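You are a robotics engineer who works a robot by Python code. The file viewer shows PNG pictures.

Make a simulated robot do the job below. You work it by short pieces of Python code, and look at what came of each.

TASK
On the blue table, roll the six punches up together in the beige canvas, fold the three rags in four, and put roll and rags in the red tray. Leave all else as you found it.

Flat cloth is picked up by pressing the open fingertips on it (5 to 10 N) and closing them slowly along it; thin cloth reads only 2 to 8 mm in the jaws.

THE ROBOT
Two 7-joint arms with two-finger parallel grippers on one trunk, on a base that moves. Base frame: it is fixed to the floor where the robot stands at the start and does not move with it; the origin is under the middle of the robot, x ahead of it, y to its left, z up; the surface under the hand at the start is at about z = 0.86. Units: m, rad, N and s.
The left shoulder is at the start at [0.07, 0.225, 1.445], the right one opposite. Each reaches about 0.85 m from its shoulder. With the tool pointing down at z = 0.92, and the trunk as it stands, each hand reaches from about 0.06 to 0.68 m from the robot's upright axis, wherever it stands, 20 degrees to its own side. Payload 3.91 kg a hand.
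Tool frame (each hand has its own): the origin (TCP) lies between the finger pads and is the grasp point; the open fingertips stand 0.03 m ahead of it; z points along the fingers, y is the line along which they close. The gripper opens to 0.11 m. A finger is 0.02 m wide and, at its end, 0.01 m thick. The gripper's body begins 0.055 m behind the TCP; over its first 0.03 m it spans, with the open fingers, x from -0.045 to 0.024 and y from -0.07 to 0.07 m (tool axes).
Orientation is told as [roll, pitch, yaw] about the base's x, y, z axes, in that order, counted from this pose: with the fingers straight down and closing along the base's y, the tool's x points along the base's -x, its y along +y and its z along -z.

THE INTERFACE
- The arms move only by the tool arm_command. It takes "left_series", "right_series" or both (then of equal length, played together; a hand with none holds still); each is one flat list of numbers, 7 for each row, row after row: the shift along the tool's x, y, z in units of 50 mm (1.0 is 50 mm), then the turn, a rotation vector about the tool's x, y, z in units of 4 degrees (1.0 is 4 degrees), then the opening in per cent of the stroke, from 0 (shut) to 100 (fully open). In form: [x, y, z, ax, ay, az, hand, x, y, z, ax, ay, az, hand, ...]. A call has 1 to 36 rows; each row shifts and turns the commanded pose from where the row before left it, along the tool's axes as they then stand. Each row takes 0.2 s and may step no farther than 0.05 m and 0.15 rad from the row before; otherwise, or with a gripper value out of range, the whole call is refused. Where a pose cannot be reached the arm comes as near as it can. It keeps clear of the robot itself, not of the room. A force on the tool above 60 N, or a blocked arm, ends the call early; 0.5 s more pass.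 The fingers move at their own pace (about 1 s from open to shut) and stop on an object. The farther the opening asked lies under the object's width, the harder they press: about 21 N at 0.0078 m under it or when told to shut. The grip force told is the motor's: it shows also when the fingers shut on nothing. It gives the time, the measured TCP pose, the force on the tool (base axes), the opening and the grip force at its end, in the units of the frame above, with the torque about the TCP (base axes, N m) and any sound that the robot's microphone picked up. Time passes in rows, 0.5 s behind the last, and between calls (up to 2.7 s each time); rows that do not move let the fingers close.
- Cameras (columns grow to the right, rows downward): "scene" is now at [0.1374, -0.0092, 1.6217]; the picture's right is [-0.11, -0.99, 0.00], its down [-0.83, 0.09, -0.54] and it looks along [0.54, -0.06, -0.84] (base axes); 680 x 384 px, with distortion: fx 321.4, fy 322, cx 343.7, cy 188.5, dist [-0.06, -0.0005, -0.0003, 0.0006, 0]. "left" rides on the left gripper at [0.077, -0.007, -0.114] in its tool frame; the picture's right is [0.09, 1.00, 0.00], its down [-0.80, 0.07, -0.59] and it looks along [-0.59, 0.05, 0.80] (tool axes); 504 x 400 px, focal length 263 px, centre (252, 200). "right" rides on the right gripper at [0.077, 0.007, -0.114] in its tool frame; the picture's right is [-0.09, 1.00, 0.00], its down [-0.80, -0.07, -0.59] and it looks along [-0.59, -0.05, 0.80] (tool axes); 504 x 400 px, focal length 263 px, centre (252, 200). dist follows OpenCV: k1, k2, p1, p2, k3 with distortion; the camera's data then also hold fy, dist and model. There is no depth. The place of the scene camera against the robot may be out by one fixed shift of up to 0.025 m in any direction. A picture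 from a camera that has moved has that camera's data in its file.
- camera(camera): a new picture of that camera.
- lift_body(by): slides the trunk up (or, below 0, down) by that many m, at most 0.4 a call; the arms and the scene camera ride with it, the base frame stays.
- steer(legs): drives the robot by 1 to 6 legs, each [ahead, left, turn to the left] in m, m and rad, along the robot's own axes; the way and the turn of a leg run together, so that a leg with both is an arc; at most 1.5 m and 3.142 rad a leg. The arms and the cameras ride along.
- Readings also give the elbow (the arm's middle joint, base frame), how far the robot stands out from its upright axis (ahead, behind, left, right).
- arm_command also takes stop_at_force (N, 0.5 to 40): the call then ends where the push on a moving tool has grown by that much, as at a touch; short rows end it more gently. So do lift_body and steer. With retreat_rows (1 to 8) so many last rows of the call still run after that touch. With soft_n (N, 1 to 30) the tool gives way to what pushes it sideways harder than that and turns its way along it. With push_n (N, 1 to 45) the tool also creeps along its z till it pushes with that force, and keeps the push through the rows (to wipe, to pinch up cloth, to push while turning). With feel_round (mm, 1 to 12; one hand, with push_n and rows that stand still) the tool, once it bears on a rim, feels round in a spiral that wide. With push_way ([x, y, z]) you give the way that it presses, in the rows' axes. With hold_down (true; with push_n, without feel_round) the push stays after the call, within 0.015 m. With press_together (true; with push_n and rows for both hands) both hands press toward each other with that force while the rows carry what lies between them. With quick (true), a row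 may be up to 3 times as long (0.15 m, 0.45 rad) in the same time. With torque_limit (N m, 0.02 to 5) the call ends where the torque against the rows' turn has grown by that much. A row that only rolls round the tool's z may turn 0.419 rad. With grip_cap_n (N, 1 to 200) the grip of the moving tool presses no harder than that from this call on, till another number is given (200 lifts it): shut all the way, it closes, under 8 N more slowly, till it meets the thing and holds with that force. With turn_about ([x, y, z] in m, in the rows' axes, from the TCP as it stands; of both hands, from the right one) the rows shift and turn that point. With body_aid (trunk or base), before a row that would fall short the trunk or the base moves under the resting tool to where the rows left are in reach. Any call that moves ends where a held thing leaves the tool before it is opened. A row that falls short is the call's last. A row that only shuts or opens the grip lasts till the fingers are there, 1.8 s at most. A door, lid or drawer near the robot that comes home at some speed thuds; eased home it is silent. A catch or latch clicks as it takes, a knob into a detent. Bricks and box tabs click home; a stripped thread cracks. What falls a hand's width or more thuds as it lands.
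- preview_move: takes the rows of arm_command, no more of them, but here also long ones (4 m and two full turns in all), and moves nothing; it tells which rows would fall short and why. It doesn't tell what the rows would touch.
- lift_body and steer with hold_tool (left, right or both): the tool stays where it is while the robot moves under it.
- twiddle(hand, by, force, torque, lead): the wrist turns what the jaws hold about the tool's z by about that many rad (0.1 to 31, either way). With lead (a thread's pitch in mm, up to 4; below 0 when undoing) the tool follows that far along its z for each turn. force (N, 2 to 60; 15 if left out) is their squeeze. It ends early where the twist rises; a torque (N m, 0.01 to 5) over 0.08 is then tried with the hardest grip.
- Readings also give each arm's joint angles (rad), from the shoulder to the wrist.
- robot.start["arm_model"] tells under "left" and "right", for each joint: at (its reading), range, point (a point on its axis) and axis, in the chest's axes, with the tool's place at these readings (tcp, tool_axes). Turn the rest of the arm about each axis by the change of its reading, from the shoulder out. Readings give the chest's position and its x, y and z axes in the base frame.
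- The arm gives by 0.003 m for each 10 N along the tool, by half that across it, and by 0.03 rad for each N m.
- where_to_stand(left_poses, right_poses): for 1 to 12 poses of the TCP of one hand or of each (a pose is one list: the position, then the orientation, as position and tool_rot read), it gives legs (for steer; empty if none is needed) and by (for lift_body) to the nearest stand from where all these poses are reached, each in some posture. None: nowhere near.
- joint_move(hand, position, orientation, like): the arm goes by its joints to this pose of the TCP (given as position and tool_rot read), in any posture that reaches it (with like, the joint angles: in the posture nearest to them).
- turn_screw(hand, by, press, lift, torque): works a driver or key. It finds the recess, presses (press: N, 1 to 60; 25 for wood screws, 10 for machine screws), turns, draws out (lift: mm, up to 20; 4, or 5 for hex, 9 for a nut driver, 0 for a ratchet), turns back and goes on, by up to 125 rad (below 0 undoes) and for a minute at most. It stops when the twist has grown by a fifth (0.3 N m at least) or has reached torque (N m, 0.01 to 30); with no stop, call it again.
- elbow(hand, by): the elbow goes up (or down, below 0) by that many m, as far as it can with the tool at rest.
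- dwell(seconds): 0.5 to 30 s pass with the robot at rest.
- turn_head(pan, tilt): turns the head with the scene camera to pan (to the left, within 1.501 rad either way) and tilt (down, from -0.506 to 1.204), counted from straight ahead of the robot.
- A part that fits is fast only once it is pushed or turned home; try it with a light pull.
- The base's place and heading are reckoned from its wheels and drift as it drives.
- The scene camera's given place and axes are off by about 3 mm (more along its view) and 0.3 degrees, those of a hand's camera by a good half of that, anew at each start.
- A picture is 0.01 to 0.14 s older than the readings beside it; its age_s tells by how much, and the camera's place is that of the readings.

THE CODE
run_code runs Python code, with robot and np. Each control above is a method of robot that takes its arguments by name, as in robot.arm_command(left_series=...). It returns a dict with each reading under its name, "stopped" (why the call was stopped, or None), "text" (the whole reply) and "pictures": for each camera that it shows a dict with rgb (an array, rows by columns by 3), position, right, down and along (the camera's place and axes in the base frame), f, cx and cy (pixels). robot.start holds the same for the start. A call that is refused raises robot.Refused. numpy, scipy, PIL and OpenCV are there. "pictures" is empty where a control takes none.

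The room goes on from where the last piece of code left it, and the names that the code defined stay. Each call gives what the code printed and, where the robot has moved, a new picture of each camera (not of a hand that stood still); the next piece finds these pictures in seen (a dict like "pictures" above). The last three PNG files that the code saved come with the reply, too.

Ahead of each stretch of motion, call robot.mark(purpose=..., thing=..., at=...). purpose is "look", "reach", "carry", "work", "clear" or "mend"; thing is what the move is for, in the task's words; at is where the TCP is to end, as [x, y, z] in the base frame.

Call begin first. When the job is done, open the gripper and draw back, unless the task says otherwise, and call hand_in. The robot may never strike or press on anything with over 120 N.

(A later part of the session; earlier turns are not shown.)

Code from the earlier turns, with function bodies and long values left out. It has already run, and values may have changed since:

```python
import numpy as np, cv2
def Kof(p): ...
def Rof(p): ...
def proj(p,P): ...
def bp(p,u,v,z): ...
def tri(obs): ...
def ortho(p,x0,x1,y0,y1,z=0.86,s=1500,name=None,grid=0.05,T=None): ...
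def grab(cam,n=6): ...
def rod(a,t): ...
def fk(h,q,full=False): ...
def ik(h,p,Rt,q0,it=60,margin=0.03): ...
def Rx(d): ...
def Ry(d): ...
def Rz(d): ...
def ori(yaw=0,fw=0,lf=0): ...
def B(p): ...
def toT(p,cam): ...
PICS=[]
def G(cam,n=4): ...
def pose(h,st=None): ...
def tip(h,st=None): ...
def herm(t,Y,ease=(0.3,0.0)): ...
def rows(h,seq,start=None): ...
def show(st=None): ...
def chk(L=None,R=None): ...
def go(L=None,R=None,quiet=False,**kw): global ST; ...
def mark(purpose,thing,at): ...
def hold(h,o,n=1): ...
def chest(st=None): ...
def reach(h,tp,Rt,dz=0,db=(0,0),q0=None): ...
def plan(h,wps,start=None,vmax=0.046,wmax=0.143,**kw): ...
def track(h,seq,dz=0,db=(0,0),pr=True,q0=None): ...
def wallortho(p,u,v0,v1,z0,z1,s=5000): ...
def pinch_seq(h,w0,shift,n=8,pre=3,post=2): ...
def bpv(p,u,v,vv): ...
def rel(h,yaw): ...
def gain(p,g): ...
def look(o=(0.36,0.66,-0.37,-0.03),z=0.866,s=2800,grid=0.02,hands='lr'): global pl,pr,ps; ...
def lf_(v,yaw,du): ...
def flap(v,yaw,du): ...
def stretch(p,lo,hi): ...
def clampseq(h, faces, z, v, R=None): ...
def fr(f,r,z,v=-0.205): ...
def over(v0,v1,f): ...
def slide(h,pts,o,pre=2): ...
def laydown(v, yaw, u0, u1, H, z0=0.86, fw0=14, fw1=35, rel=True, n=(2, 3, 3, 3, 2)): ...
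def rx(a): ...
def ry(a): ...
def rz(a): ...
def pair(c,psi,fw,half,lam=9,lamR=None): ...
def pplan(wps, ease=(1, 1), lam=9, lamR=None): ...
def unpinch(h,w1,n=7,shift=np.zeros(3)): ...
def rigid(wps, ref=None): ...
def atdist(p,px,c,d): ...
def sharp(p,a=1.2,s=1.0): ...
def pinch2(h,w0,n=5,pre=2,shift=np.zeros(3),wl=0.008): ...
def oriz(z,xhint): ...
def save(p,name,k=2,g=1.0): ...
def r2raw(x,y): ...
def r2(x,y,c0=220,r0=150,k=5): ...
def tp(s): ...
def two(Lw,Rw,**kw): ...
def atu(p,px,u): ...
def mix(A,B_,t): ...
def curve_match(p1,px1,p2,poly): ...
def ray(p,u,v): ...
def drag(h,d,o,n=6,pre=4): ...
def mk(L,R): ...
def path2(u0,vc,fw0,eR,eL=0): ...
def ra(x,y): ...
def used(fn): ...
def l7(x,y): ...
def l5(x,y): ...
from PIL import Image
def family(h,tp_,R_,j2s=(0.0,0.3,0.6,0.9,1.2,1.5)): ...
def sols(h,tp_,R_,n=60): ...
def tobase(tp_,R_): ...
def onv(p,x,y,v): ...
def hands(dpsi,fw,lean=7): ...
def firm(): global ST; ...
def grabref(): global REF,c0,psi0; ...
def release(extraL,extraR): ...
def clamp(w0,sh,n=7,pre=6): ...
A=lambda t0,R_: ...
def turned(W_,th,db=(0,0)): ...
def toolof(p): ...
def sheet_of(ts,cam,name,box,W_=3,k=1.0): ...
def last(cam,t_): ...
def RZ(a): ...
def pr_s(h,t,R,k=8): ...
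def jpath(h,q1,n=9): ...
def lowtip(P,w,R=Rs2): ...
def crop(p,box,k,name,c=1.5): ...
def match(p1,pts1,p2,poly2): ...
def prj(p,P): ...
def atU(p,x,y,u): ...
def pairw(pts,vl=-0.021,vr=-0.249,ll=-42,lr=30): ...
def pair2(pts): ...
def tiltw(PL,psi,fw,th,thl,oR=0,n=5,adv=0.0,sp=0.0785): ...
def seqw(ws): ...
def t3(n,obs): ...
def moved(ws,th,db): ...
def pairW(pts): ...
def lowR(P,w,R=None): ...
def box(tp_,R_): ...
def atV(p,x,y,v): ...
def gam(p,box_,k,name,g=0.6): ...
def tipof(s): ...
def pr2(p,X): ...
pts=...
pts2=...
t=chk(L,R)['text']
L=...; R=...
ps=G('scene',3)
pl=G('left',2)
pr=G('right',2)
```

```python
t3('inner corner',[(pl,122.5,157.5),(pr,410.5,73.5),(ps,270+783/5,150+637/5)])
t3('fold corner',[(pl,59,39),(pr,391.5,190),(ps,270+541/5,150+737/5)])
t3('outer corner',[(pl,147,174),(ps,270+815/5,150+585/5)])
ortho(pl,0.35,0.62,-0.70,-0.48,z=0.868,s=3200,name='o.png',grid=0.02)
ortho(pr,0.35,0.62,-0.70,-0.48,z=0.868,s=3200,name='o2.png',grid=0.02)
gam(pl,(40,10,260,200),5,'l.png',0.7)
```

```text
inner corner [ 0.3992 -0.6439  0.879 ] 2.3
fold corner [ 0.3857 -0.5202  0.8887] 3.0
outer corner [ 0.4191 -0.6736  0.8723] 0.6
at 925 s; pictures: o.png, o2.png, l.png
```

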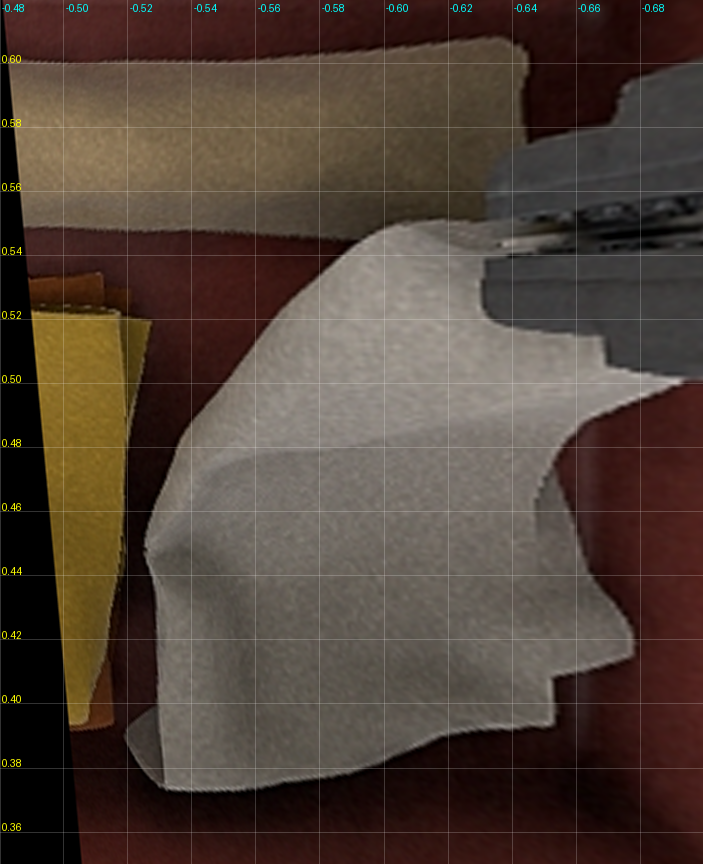

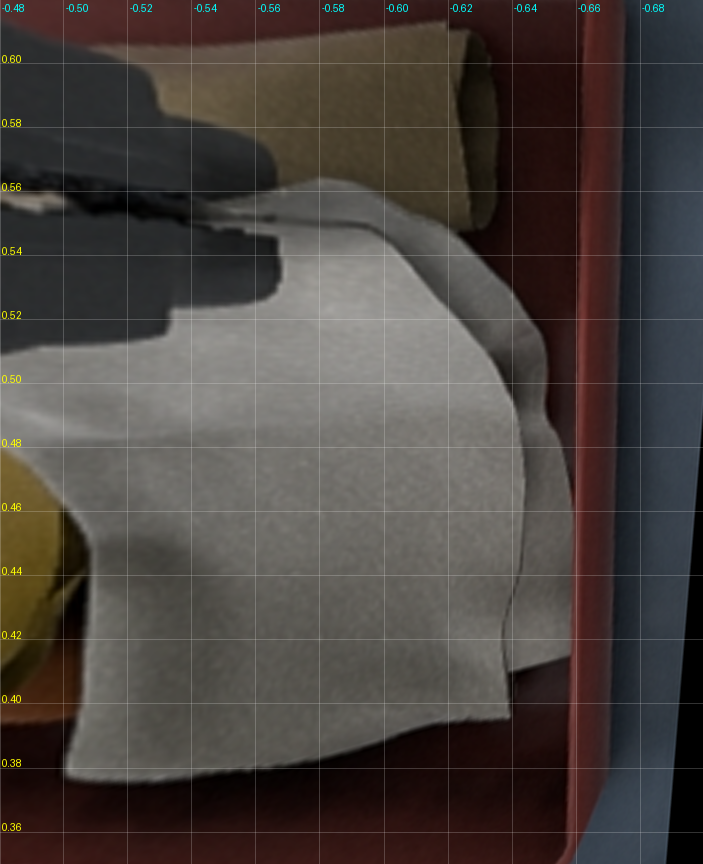

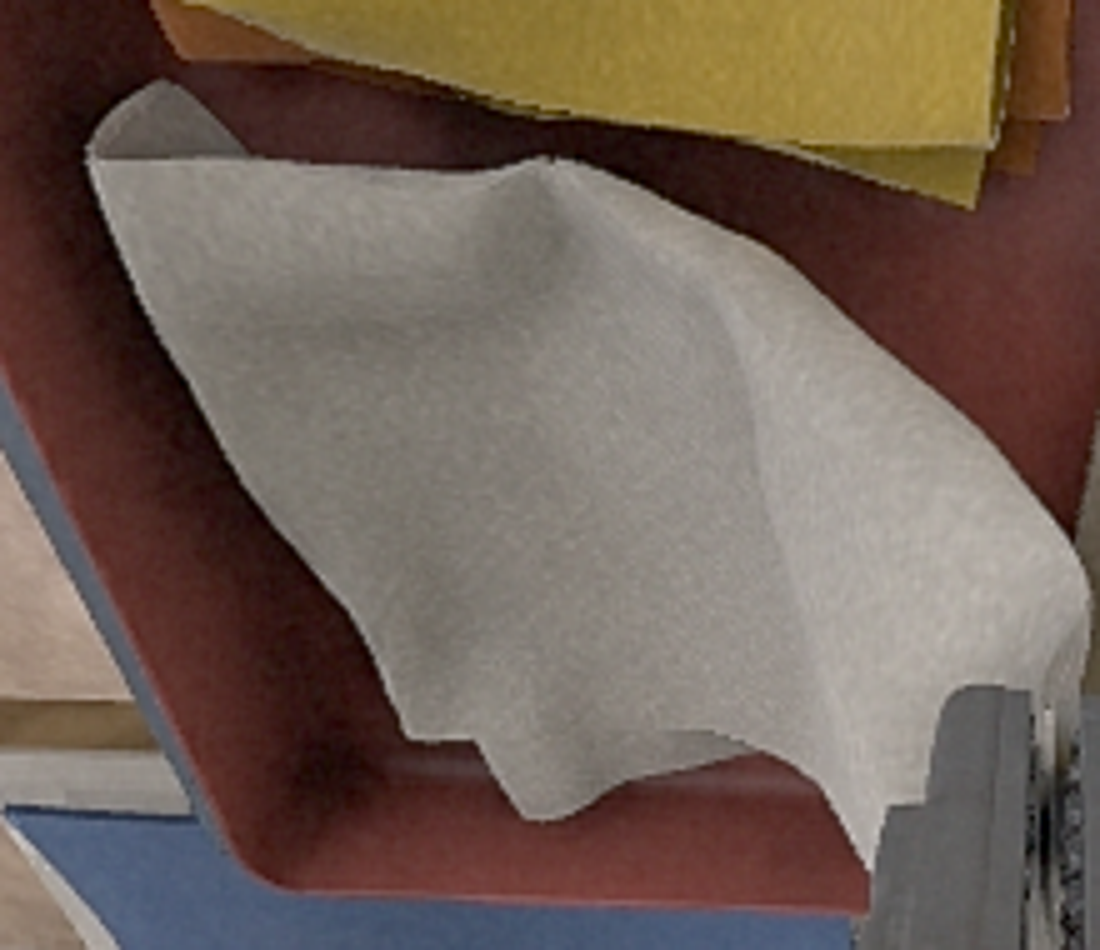

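```python
mark('work','white rag',(0.420,-0.59,0.918))
L,R=pair2([(0.508,-0.590,0.970,1,11,-12,6,0.092,0,3),(0.470,-0.590,0.938,4,18,-12,6,0.092,0,3),(0.443,-0.590,0.910,6,23,-12,6,0.092,0,3),(0.432,-0.590,0.892,7,25,-12,6,0.092,0,2)])
t=chk(L,R)['text']; print(len(L),len(R),t[:200])
if 'short' not in t:
    go(L,R,quiet=True)
show()
ps=G('scene',3); pl=G('left',2); pr=G('right',2)
crop(ps,(270,150,470,340),5,'c.png',1.0)
Image.fromarray(np.clip(pl['rgb'],0,255).astype(np.uint8)).resize((1008,800),Image.LANCZOS).save('l.png')
Image.fromarray(np.clip(pr['rgb'],0,255).astype(np.uint8)).resize((1008,800),Image.LANCZOS).save('r.png')
```

```text
left 11 rows; max step 0.020 m 0.051 rad
right 11 rows; max step 0.018 m 0.046 rad
every row is in reach
11 11 every row is in reach
left tip [ 0.4251 -0.5451  0.8917] z [ 0.441 -0.141 -0.886] x [-0.114  0.971 -0.211] open 0.0042 gf 21.0 F [-0.  -1.5 -0.3] q [ 1.11 -0.17 -2.11  1.35 -0.99 -0.83  1.96]
right tip [ 0.4368 -0.6362  0.8914] z [ 0.406  0.142 -0.903] x [ 0.117 -0.988 -0.103] open 0.0029 gf 20.8 F [0.4 0.5 1.5] q [ 1.06  0.97 -2.01  1.81 -0.26 -0.46  0.12]
t 928.6 stopped None chest [ 0.088 -0.354  1.442] {"left joints allow a turn about the tool's z of": [0.873, -3.84], "right joints allow a turn about the tool's z of": [3.142, -3.316], 'stops so far': 2}
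at 929 s; pictures: scene, right, left, c.png, l.png, r.png
```

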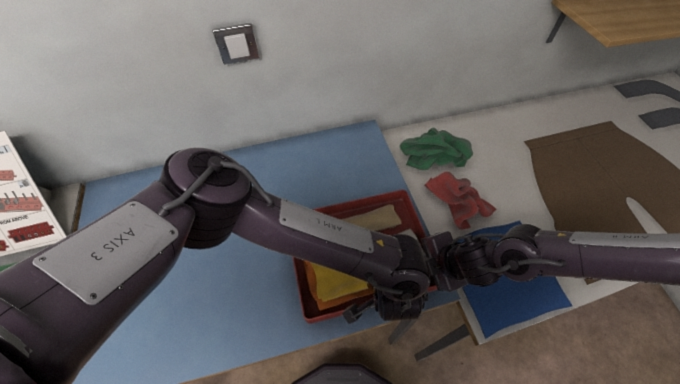

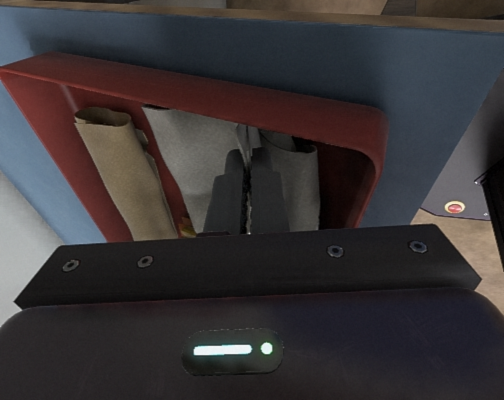

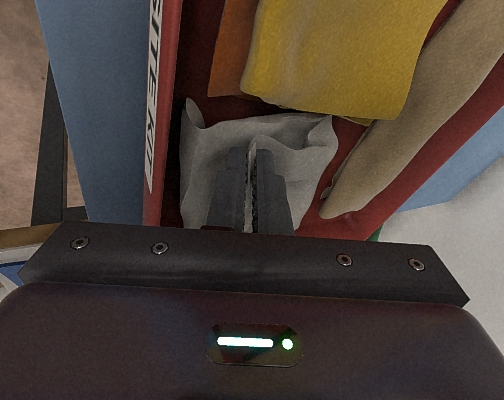

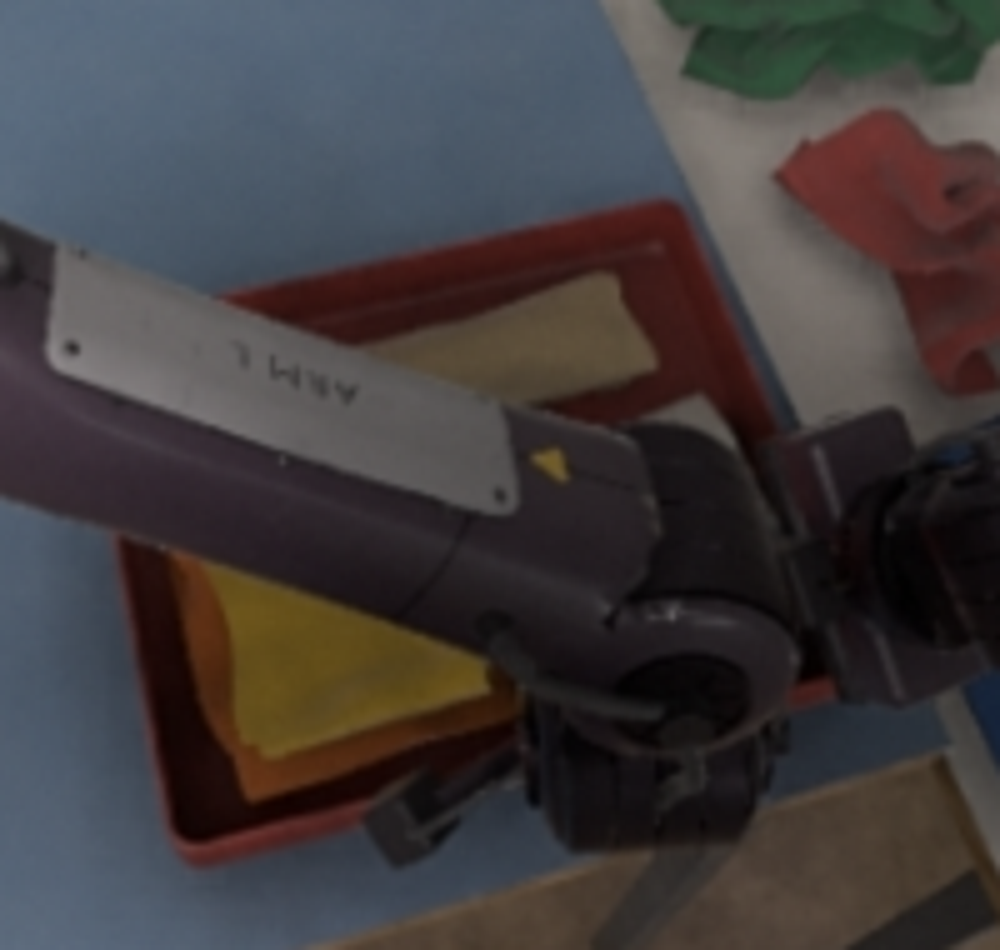

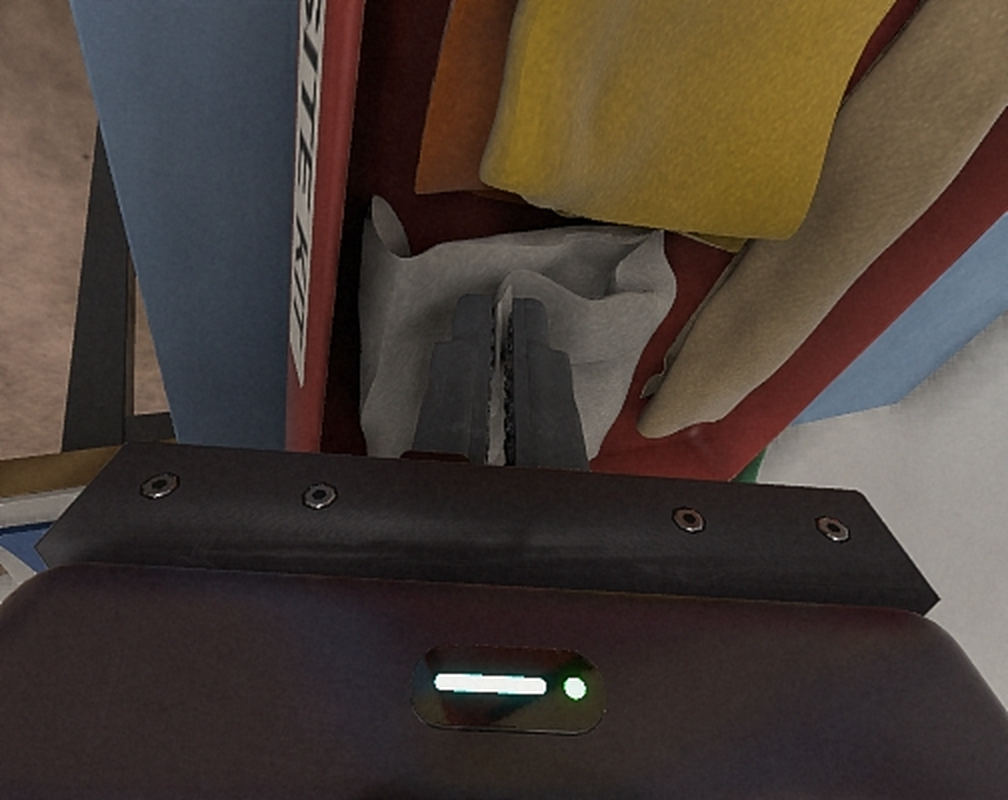

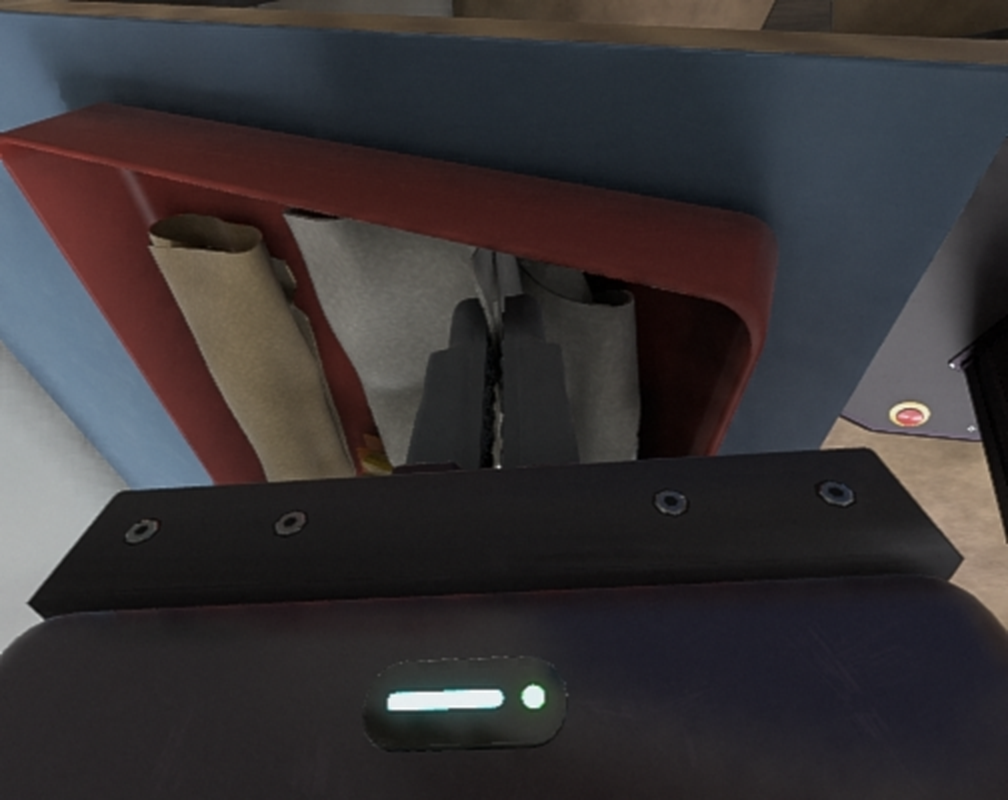

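```python
pl=G('left',4); pr=G('right',4)
ortho(pl,0.35,0.62,-0.70,-0.48,z=0.872,s=3200,name='o.png',grid=0.02)
ortho(pr,0.35,0.62,-0.70,-0.48,z=0.872,s=3200,name='o2.png',grid=0.02)
gam(pl,(160,80,360,240),5,'l.png',0.6)
for nm,p,x,y in (('L lower corner',pl,187,99),('L fold top',pl,332,116),('L fold',pl,338,150),('R fold',pr,143,107),('R lower corner',pr,316,146)):
    print(nm,[np.round(bp(p,x,y,z),3) for z in (0.868,0.88,0.89)])
```

```text
L lower corner [array([ 0.388, -0.52 ,  0.868]), array([ 0.385, -0.514,  0.88 ]), array([ 0.381, -0.509,  0.89 ])]
L fold top [array([ 0.498, -0.525,  0.868]), array([ 0.484, -0.519,  0.88 ]), array([ 0.473, -0.513,  0.89 ])]
L fold [array([ 0.526, -0.557,  0.868]), array([ 0.51 , -0.548,  0.88 ]), array([ 0.497, -0.54 ,  0.89 ])]
R fold [array([ 0.54 , -0.643,  0.868]), array([ 0.527, -0.65 ,  0.88 ]), array([ 0.516, -0.657,  0.89 ])]
R lower corner [array([ 0.404, -0.641,  0.868]), array([ 0.402, -0.648,  0.88 ]), array([ 0.401, -0.655,  0.89 ])]
at 929 s; pictures: o.png, o2.png, l.png
```

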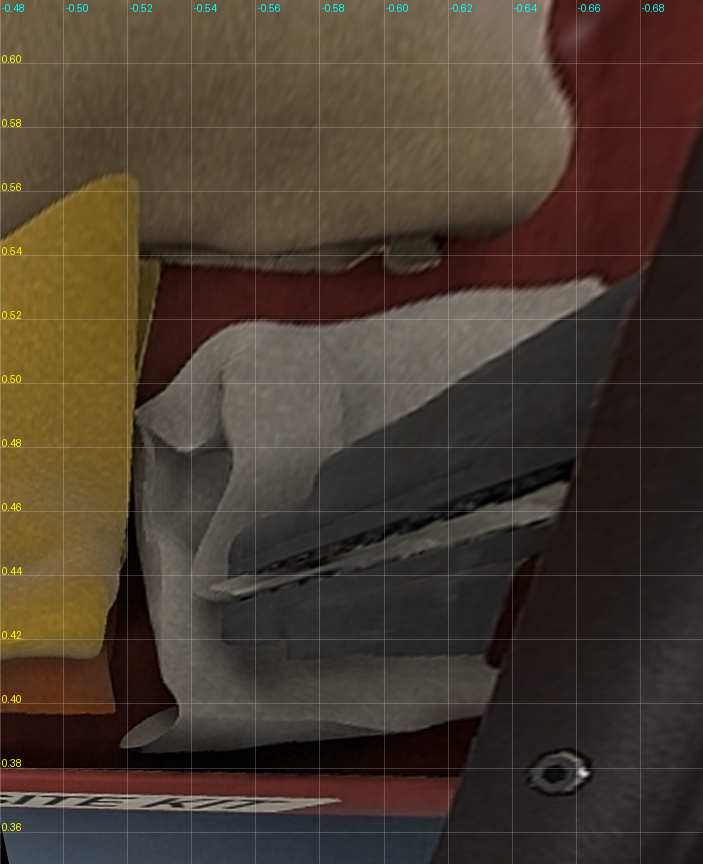

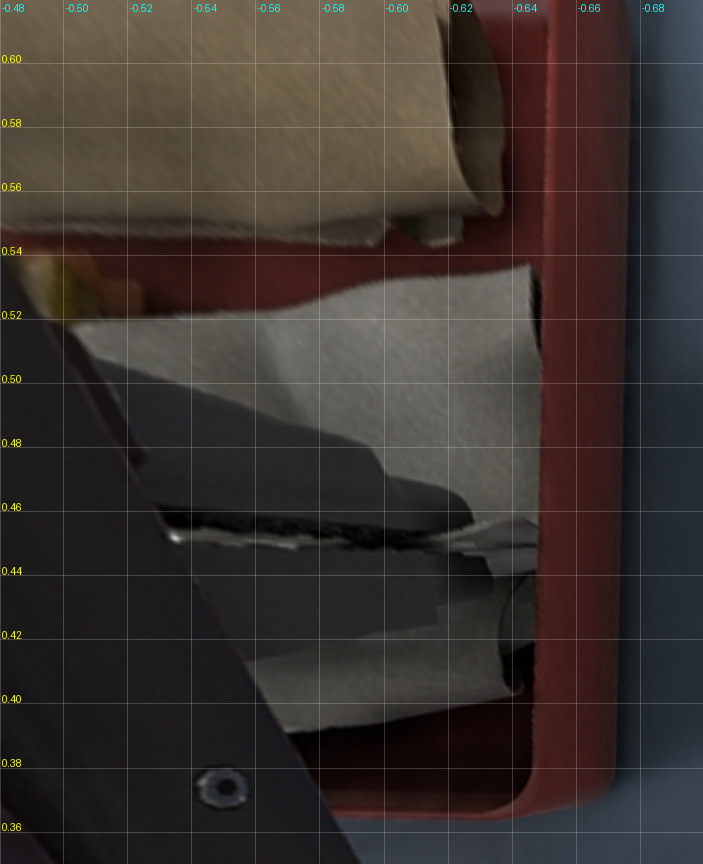

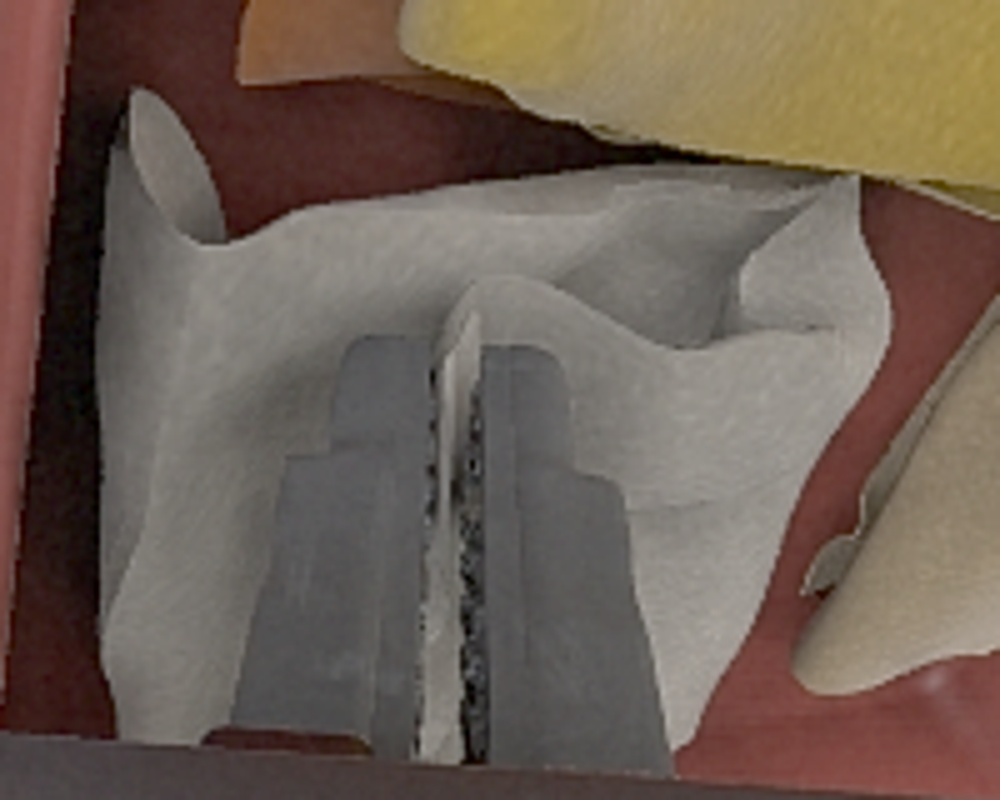

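```python
gam(pr,(210,100,350,230),7,'r.png',0.55)
gam(pr,(120,80,260,230),6,'r2.png',0.6)
```

```text
at 929 s; pictures: r.png, r2.png
```

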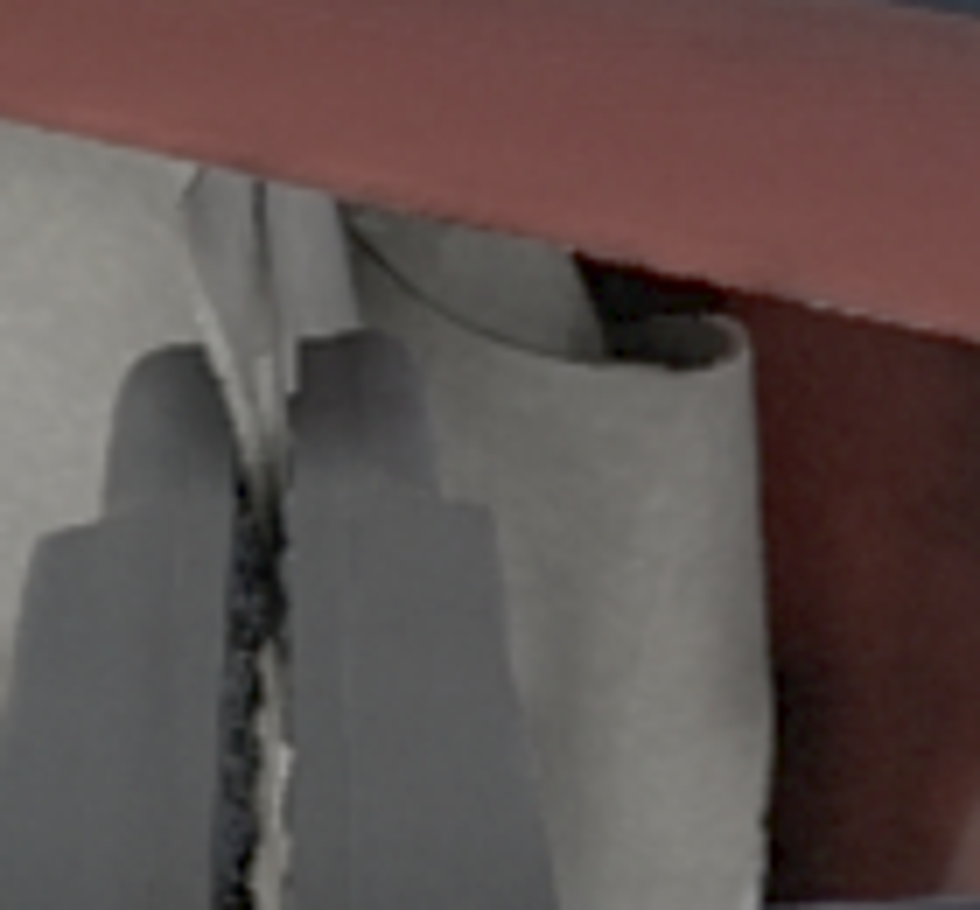

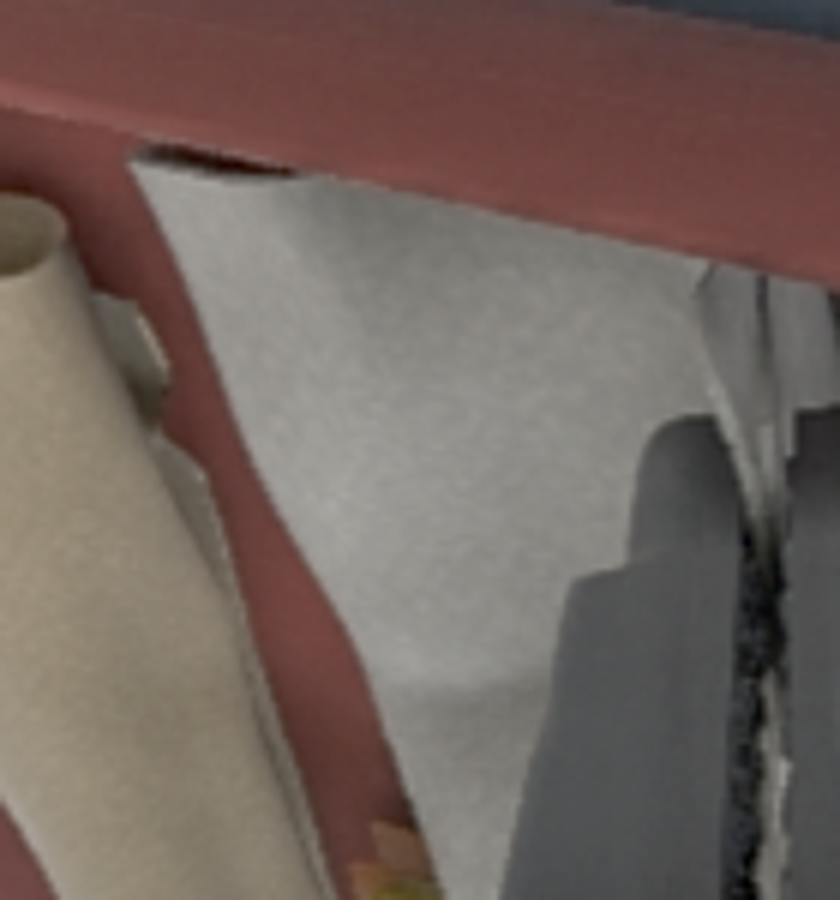

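```python
print([(i,p['cam'],round(p['t'],1)) for i,p in list(enumerate(PICS))[-12:]])
pr_925=[p for p in PICS if p['cam']=='right' and 924<p['t']<926][-1]
pl_925=[p for p in PICS if p['cam']=='left' and 924<p['t']<926][-1]
gam(pr_925,(340,35,440,205),6,'r.png',0.55)
gam(pl_925,(45,15,135,85),10,'l.png',0.55)
gam(pl,(165,85,245,165),11,'l2.png',0.5)
```

```text
[(571, 'right', 915.6), (572, 'scene', 921.1), (573, 'left', 921.1), (574, 'right', 921.1), (575, 'scene', 925.1), (576, 'left', 925.1), (577, 'right', 925.1), (578, 'scene', 928.6), (579, 'left', 928.6), (580, 'right', 928.6), (581, 'left', 928.6), (582, 'right', 928.6)]
at 929 s; pictures: r.png, l.png, l2.png
```

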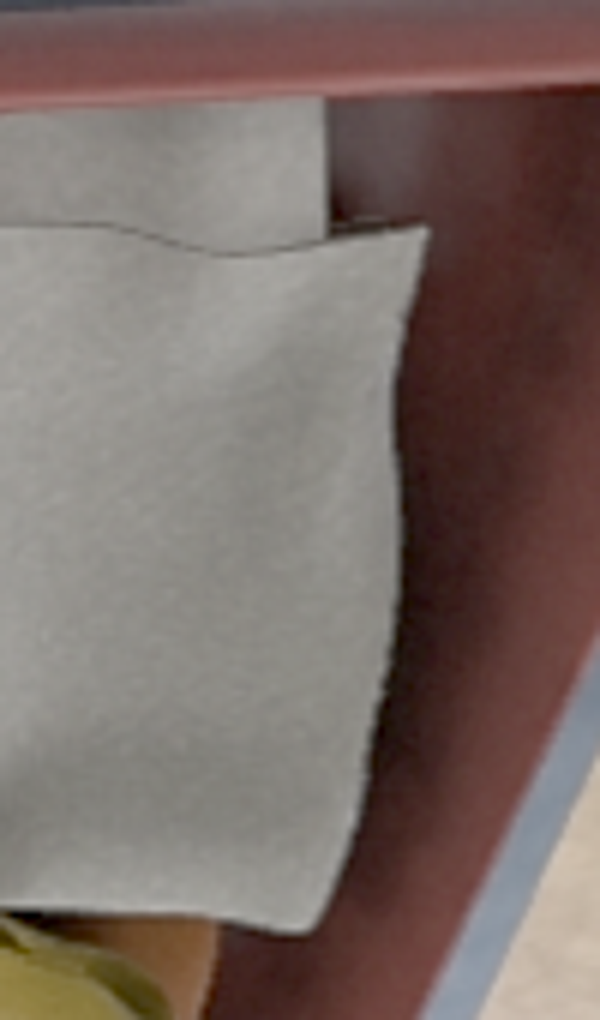

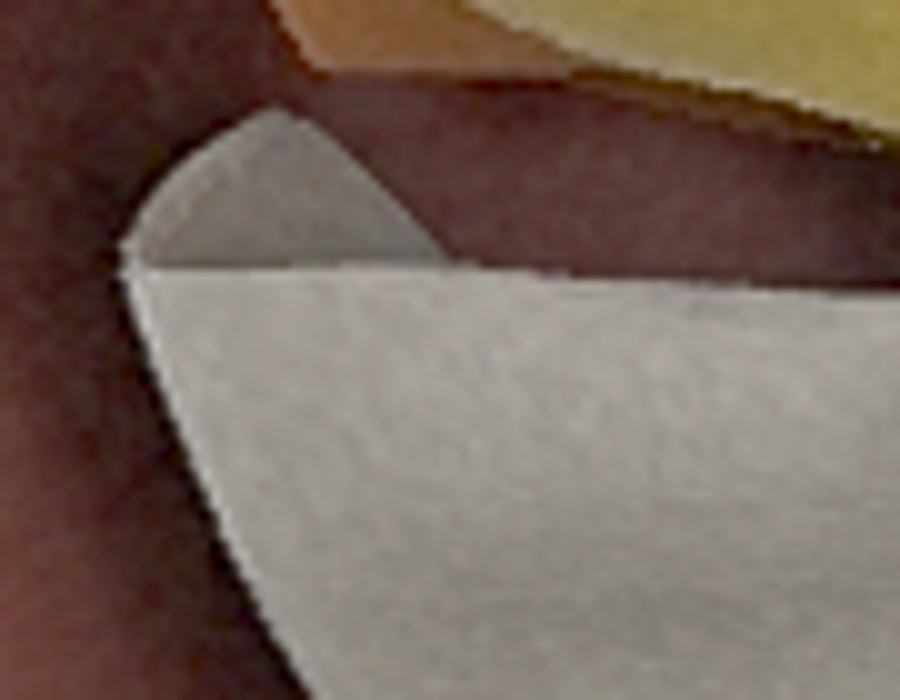

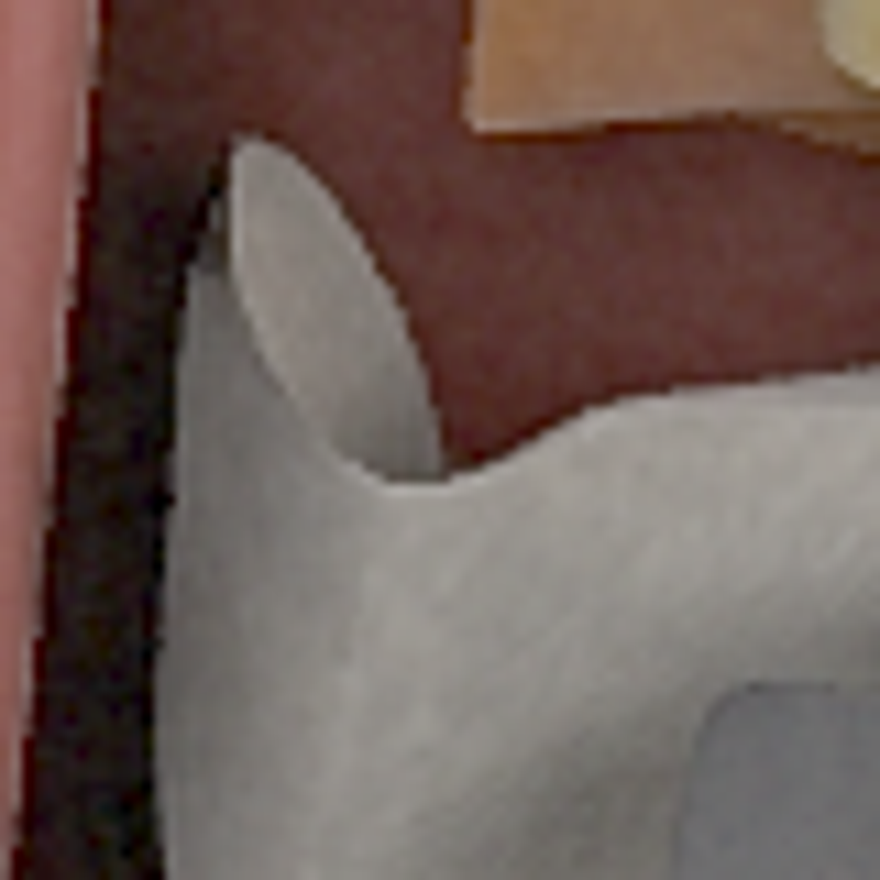

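```python
mark('mend','white rag',(0.575,-0.59,1.02))
L,R=pair2([(0.455,-0.590,0.925,5,20,-12,6,0.092,0,2),(0.500,-0.590,0.970,2,12,-12,6,0.092,0,3),(0.542,-0.589,0.992,0,5,-12,6,0.092,0,3),(0.575,-0.588,0.992,-1,0,-12,6,0.092,0,4)])
t=chk(L,R)['text']; print(len(L),len(R),t[:200])
if 'short' not in t:
    go(L,R,quiet=True)
show()
ps=G('scene',3); pl=G('left',2); pr=G('right',2)
crop(ps,(270,150,470,340),5,'c.png',1.0)
Image.fromarray(np.clip(pl['rgb'],0,255).astype(np.uint8)).resize((1008,800),Image.LANCZOS).save('l.png')
Image.fromarray(np.clip(pr['rgb'],0,255).astype(np.uint8)).resize((1008,800),Image.LANCZOS).save('r.png')
```

```text
left 12 rows; max step 0.024 m 0.055 rad
right 12 rows; max step 0.023 m 0.049 rad
every row is in reach
12 12 every row is in reach
left tip [ 0.577  -0.5417  0.9921] z [ 0.    -0.207 -0.978] x [ 0.014  0.978 -0.207] open 0.004 gf 20.6 F [-2.3 -0.8 -1.7] q [ 1.41  0.09 -1.89  1.17 -0.99  0.02  1.35]
right tip [ 0.5741 -0.6336  0.9922] z [ 0.004  0.105 -0.994] x [-0.016 -0.994 -0.105] open 0.0029 gf 21.0 F [0.1 0.5 0.6] q [ 1.38  0.46 -1.79  1.2  -1.17  0.03  0.5 ]
t 932.0 stopped None chest [ 0.091 -0.353  1.443] {"left joints allow a turn about the tool's z of": [4.887, -2.618], "right joints allow a turn about the tool's z of": [2.618, -3.84], 'stops so far': 2}
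at 932 s; pictures: scene, right, left, c.png, l.png, r.png
```

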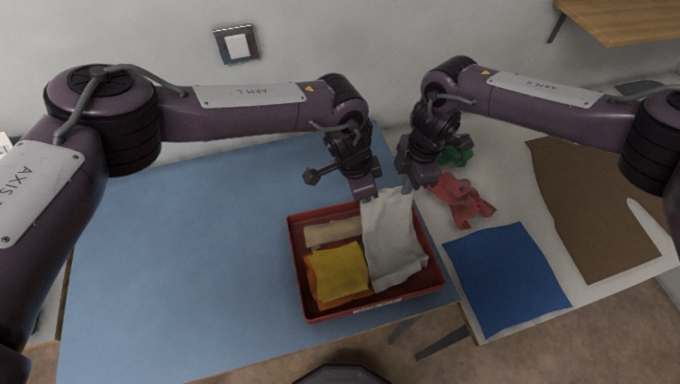

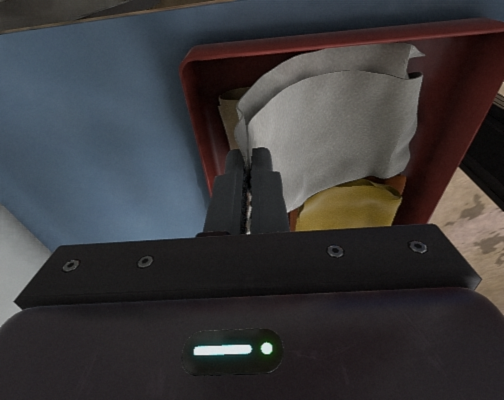

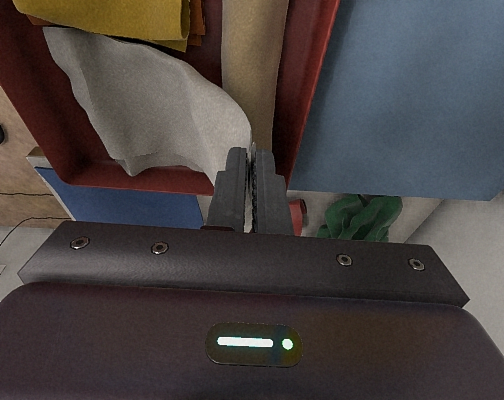

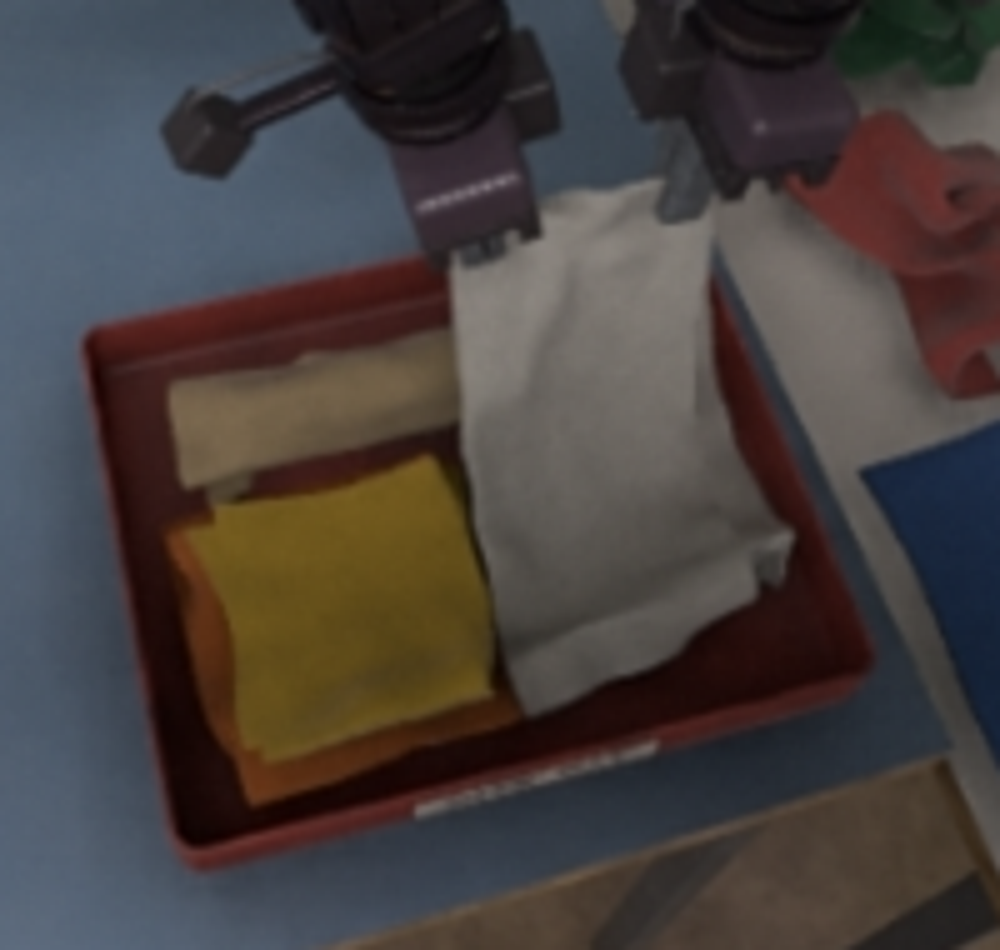

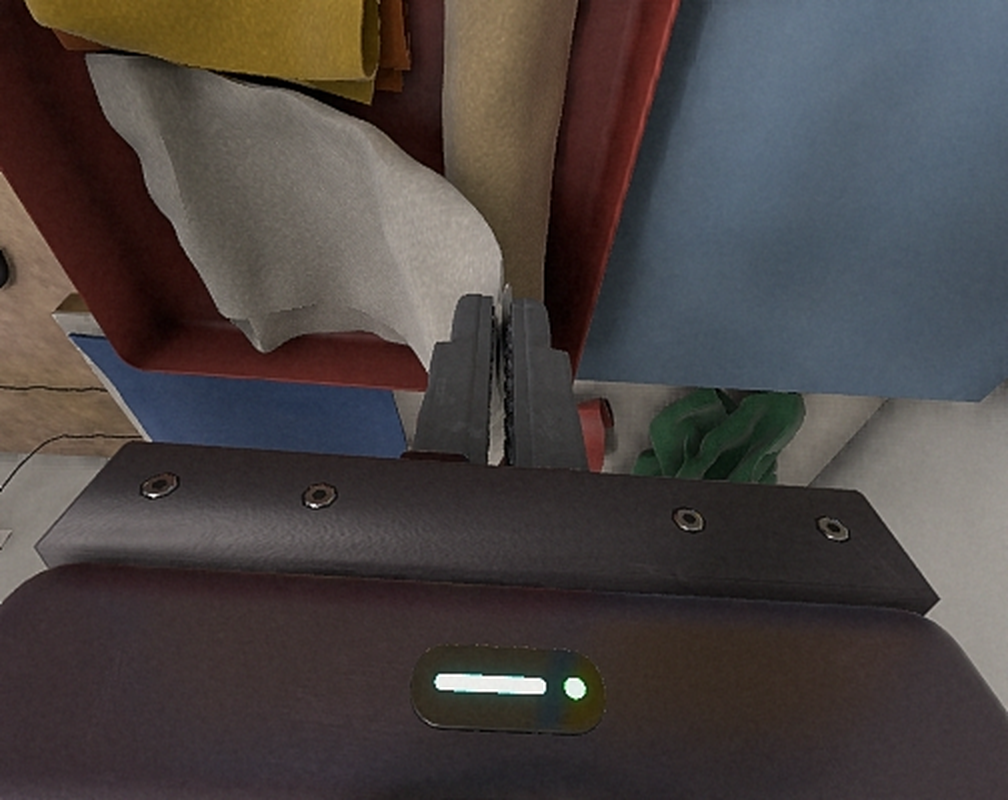

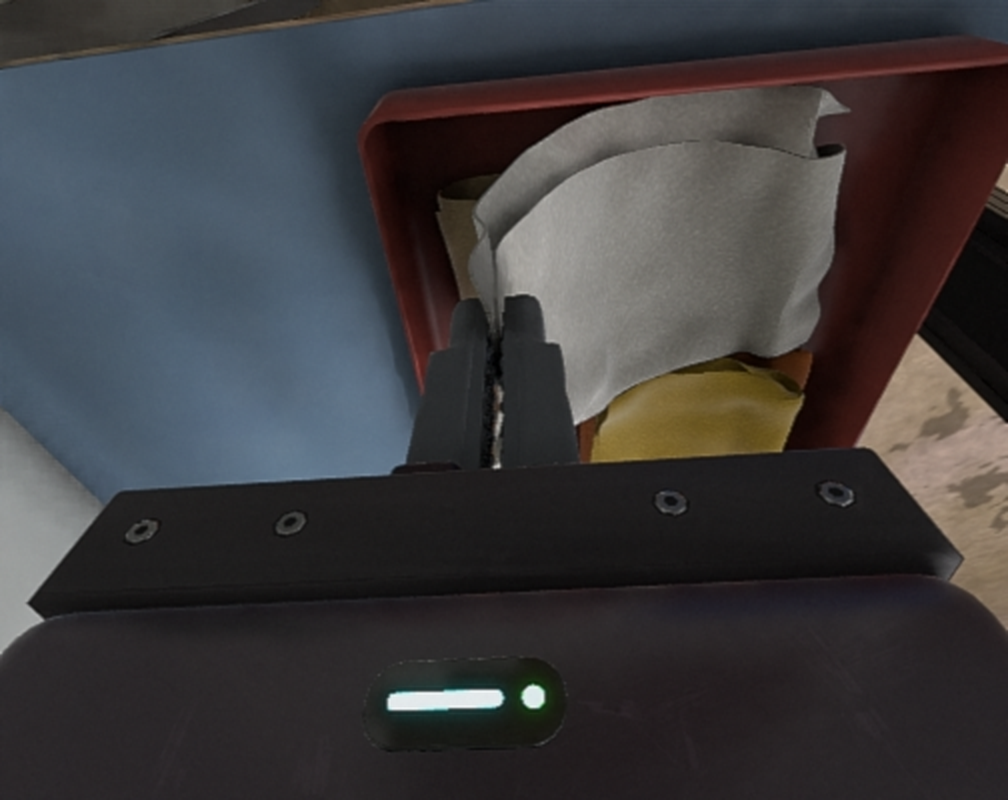

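```python
gam(pr,(350,30,440,200),6,'r.png',0.6)
gam(pl,(30,15,190,190),6,'l.png',0.6)
ortho(ps,0.35,0.62,-0.70,-0.48,z=0.868,s=3200,name='o.png',grid=0.02)
t3('fold corner',[(pl,43.5,27.5),(ps,270+530/5,150+717/5)])
t3('outer corner',[(pr,425,55),(ps,270+778/5,150+585/5)])
t3('outer top',[(pl,133,176),(pr,410,44),(ps,270+793/5,150+537/5)])
```

```text
fold corner [ 0.3982 -0.5198  0.8657] 2.6
outer corner [ 0.4228 -0.6507  0.8806] 2.0
outer top [ 0.4413 -0.6635  0.8885] 3.3
at 932 s; pictures: r.png, l.png, o.png
```

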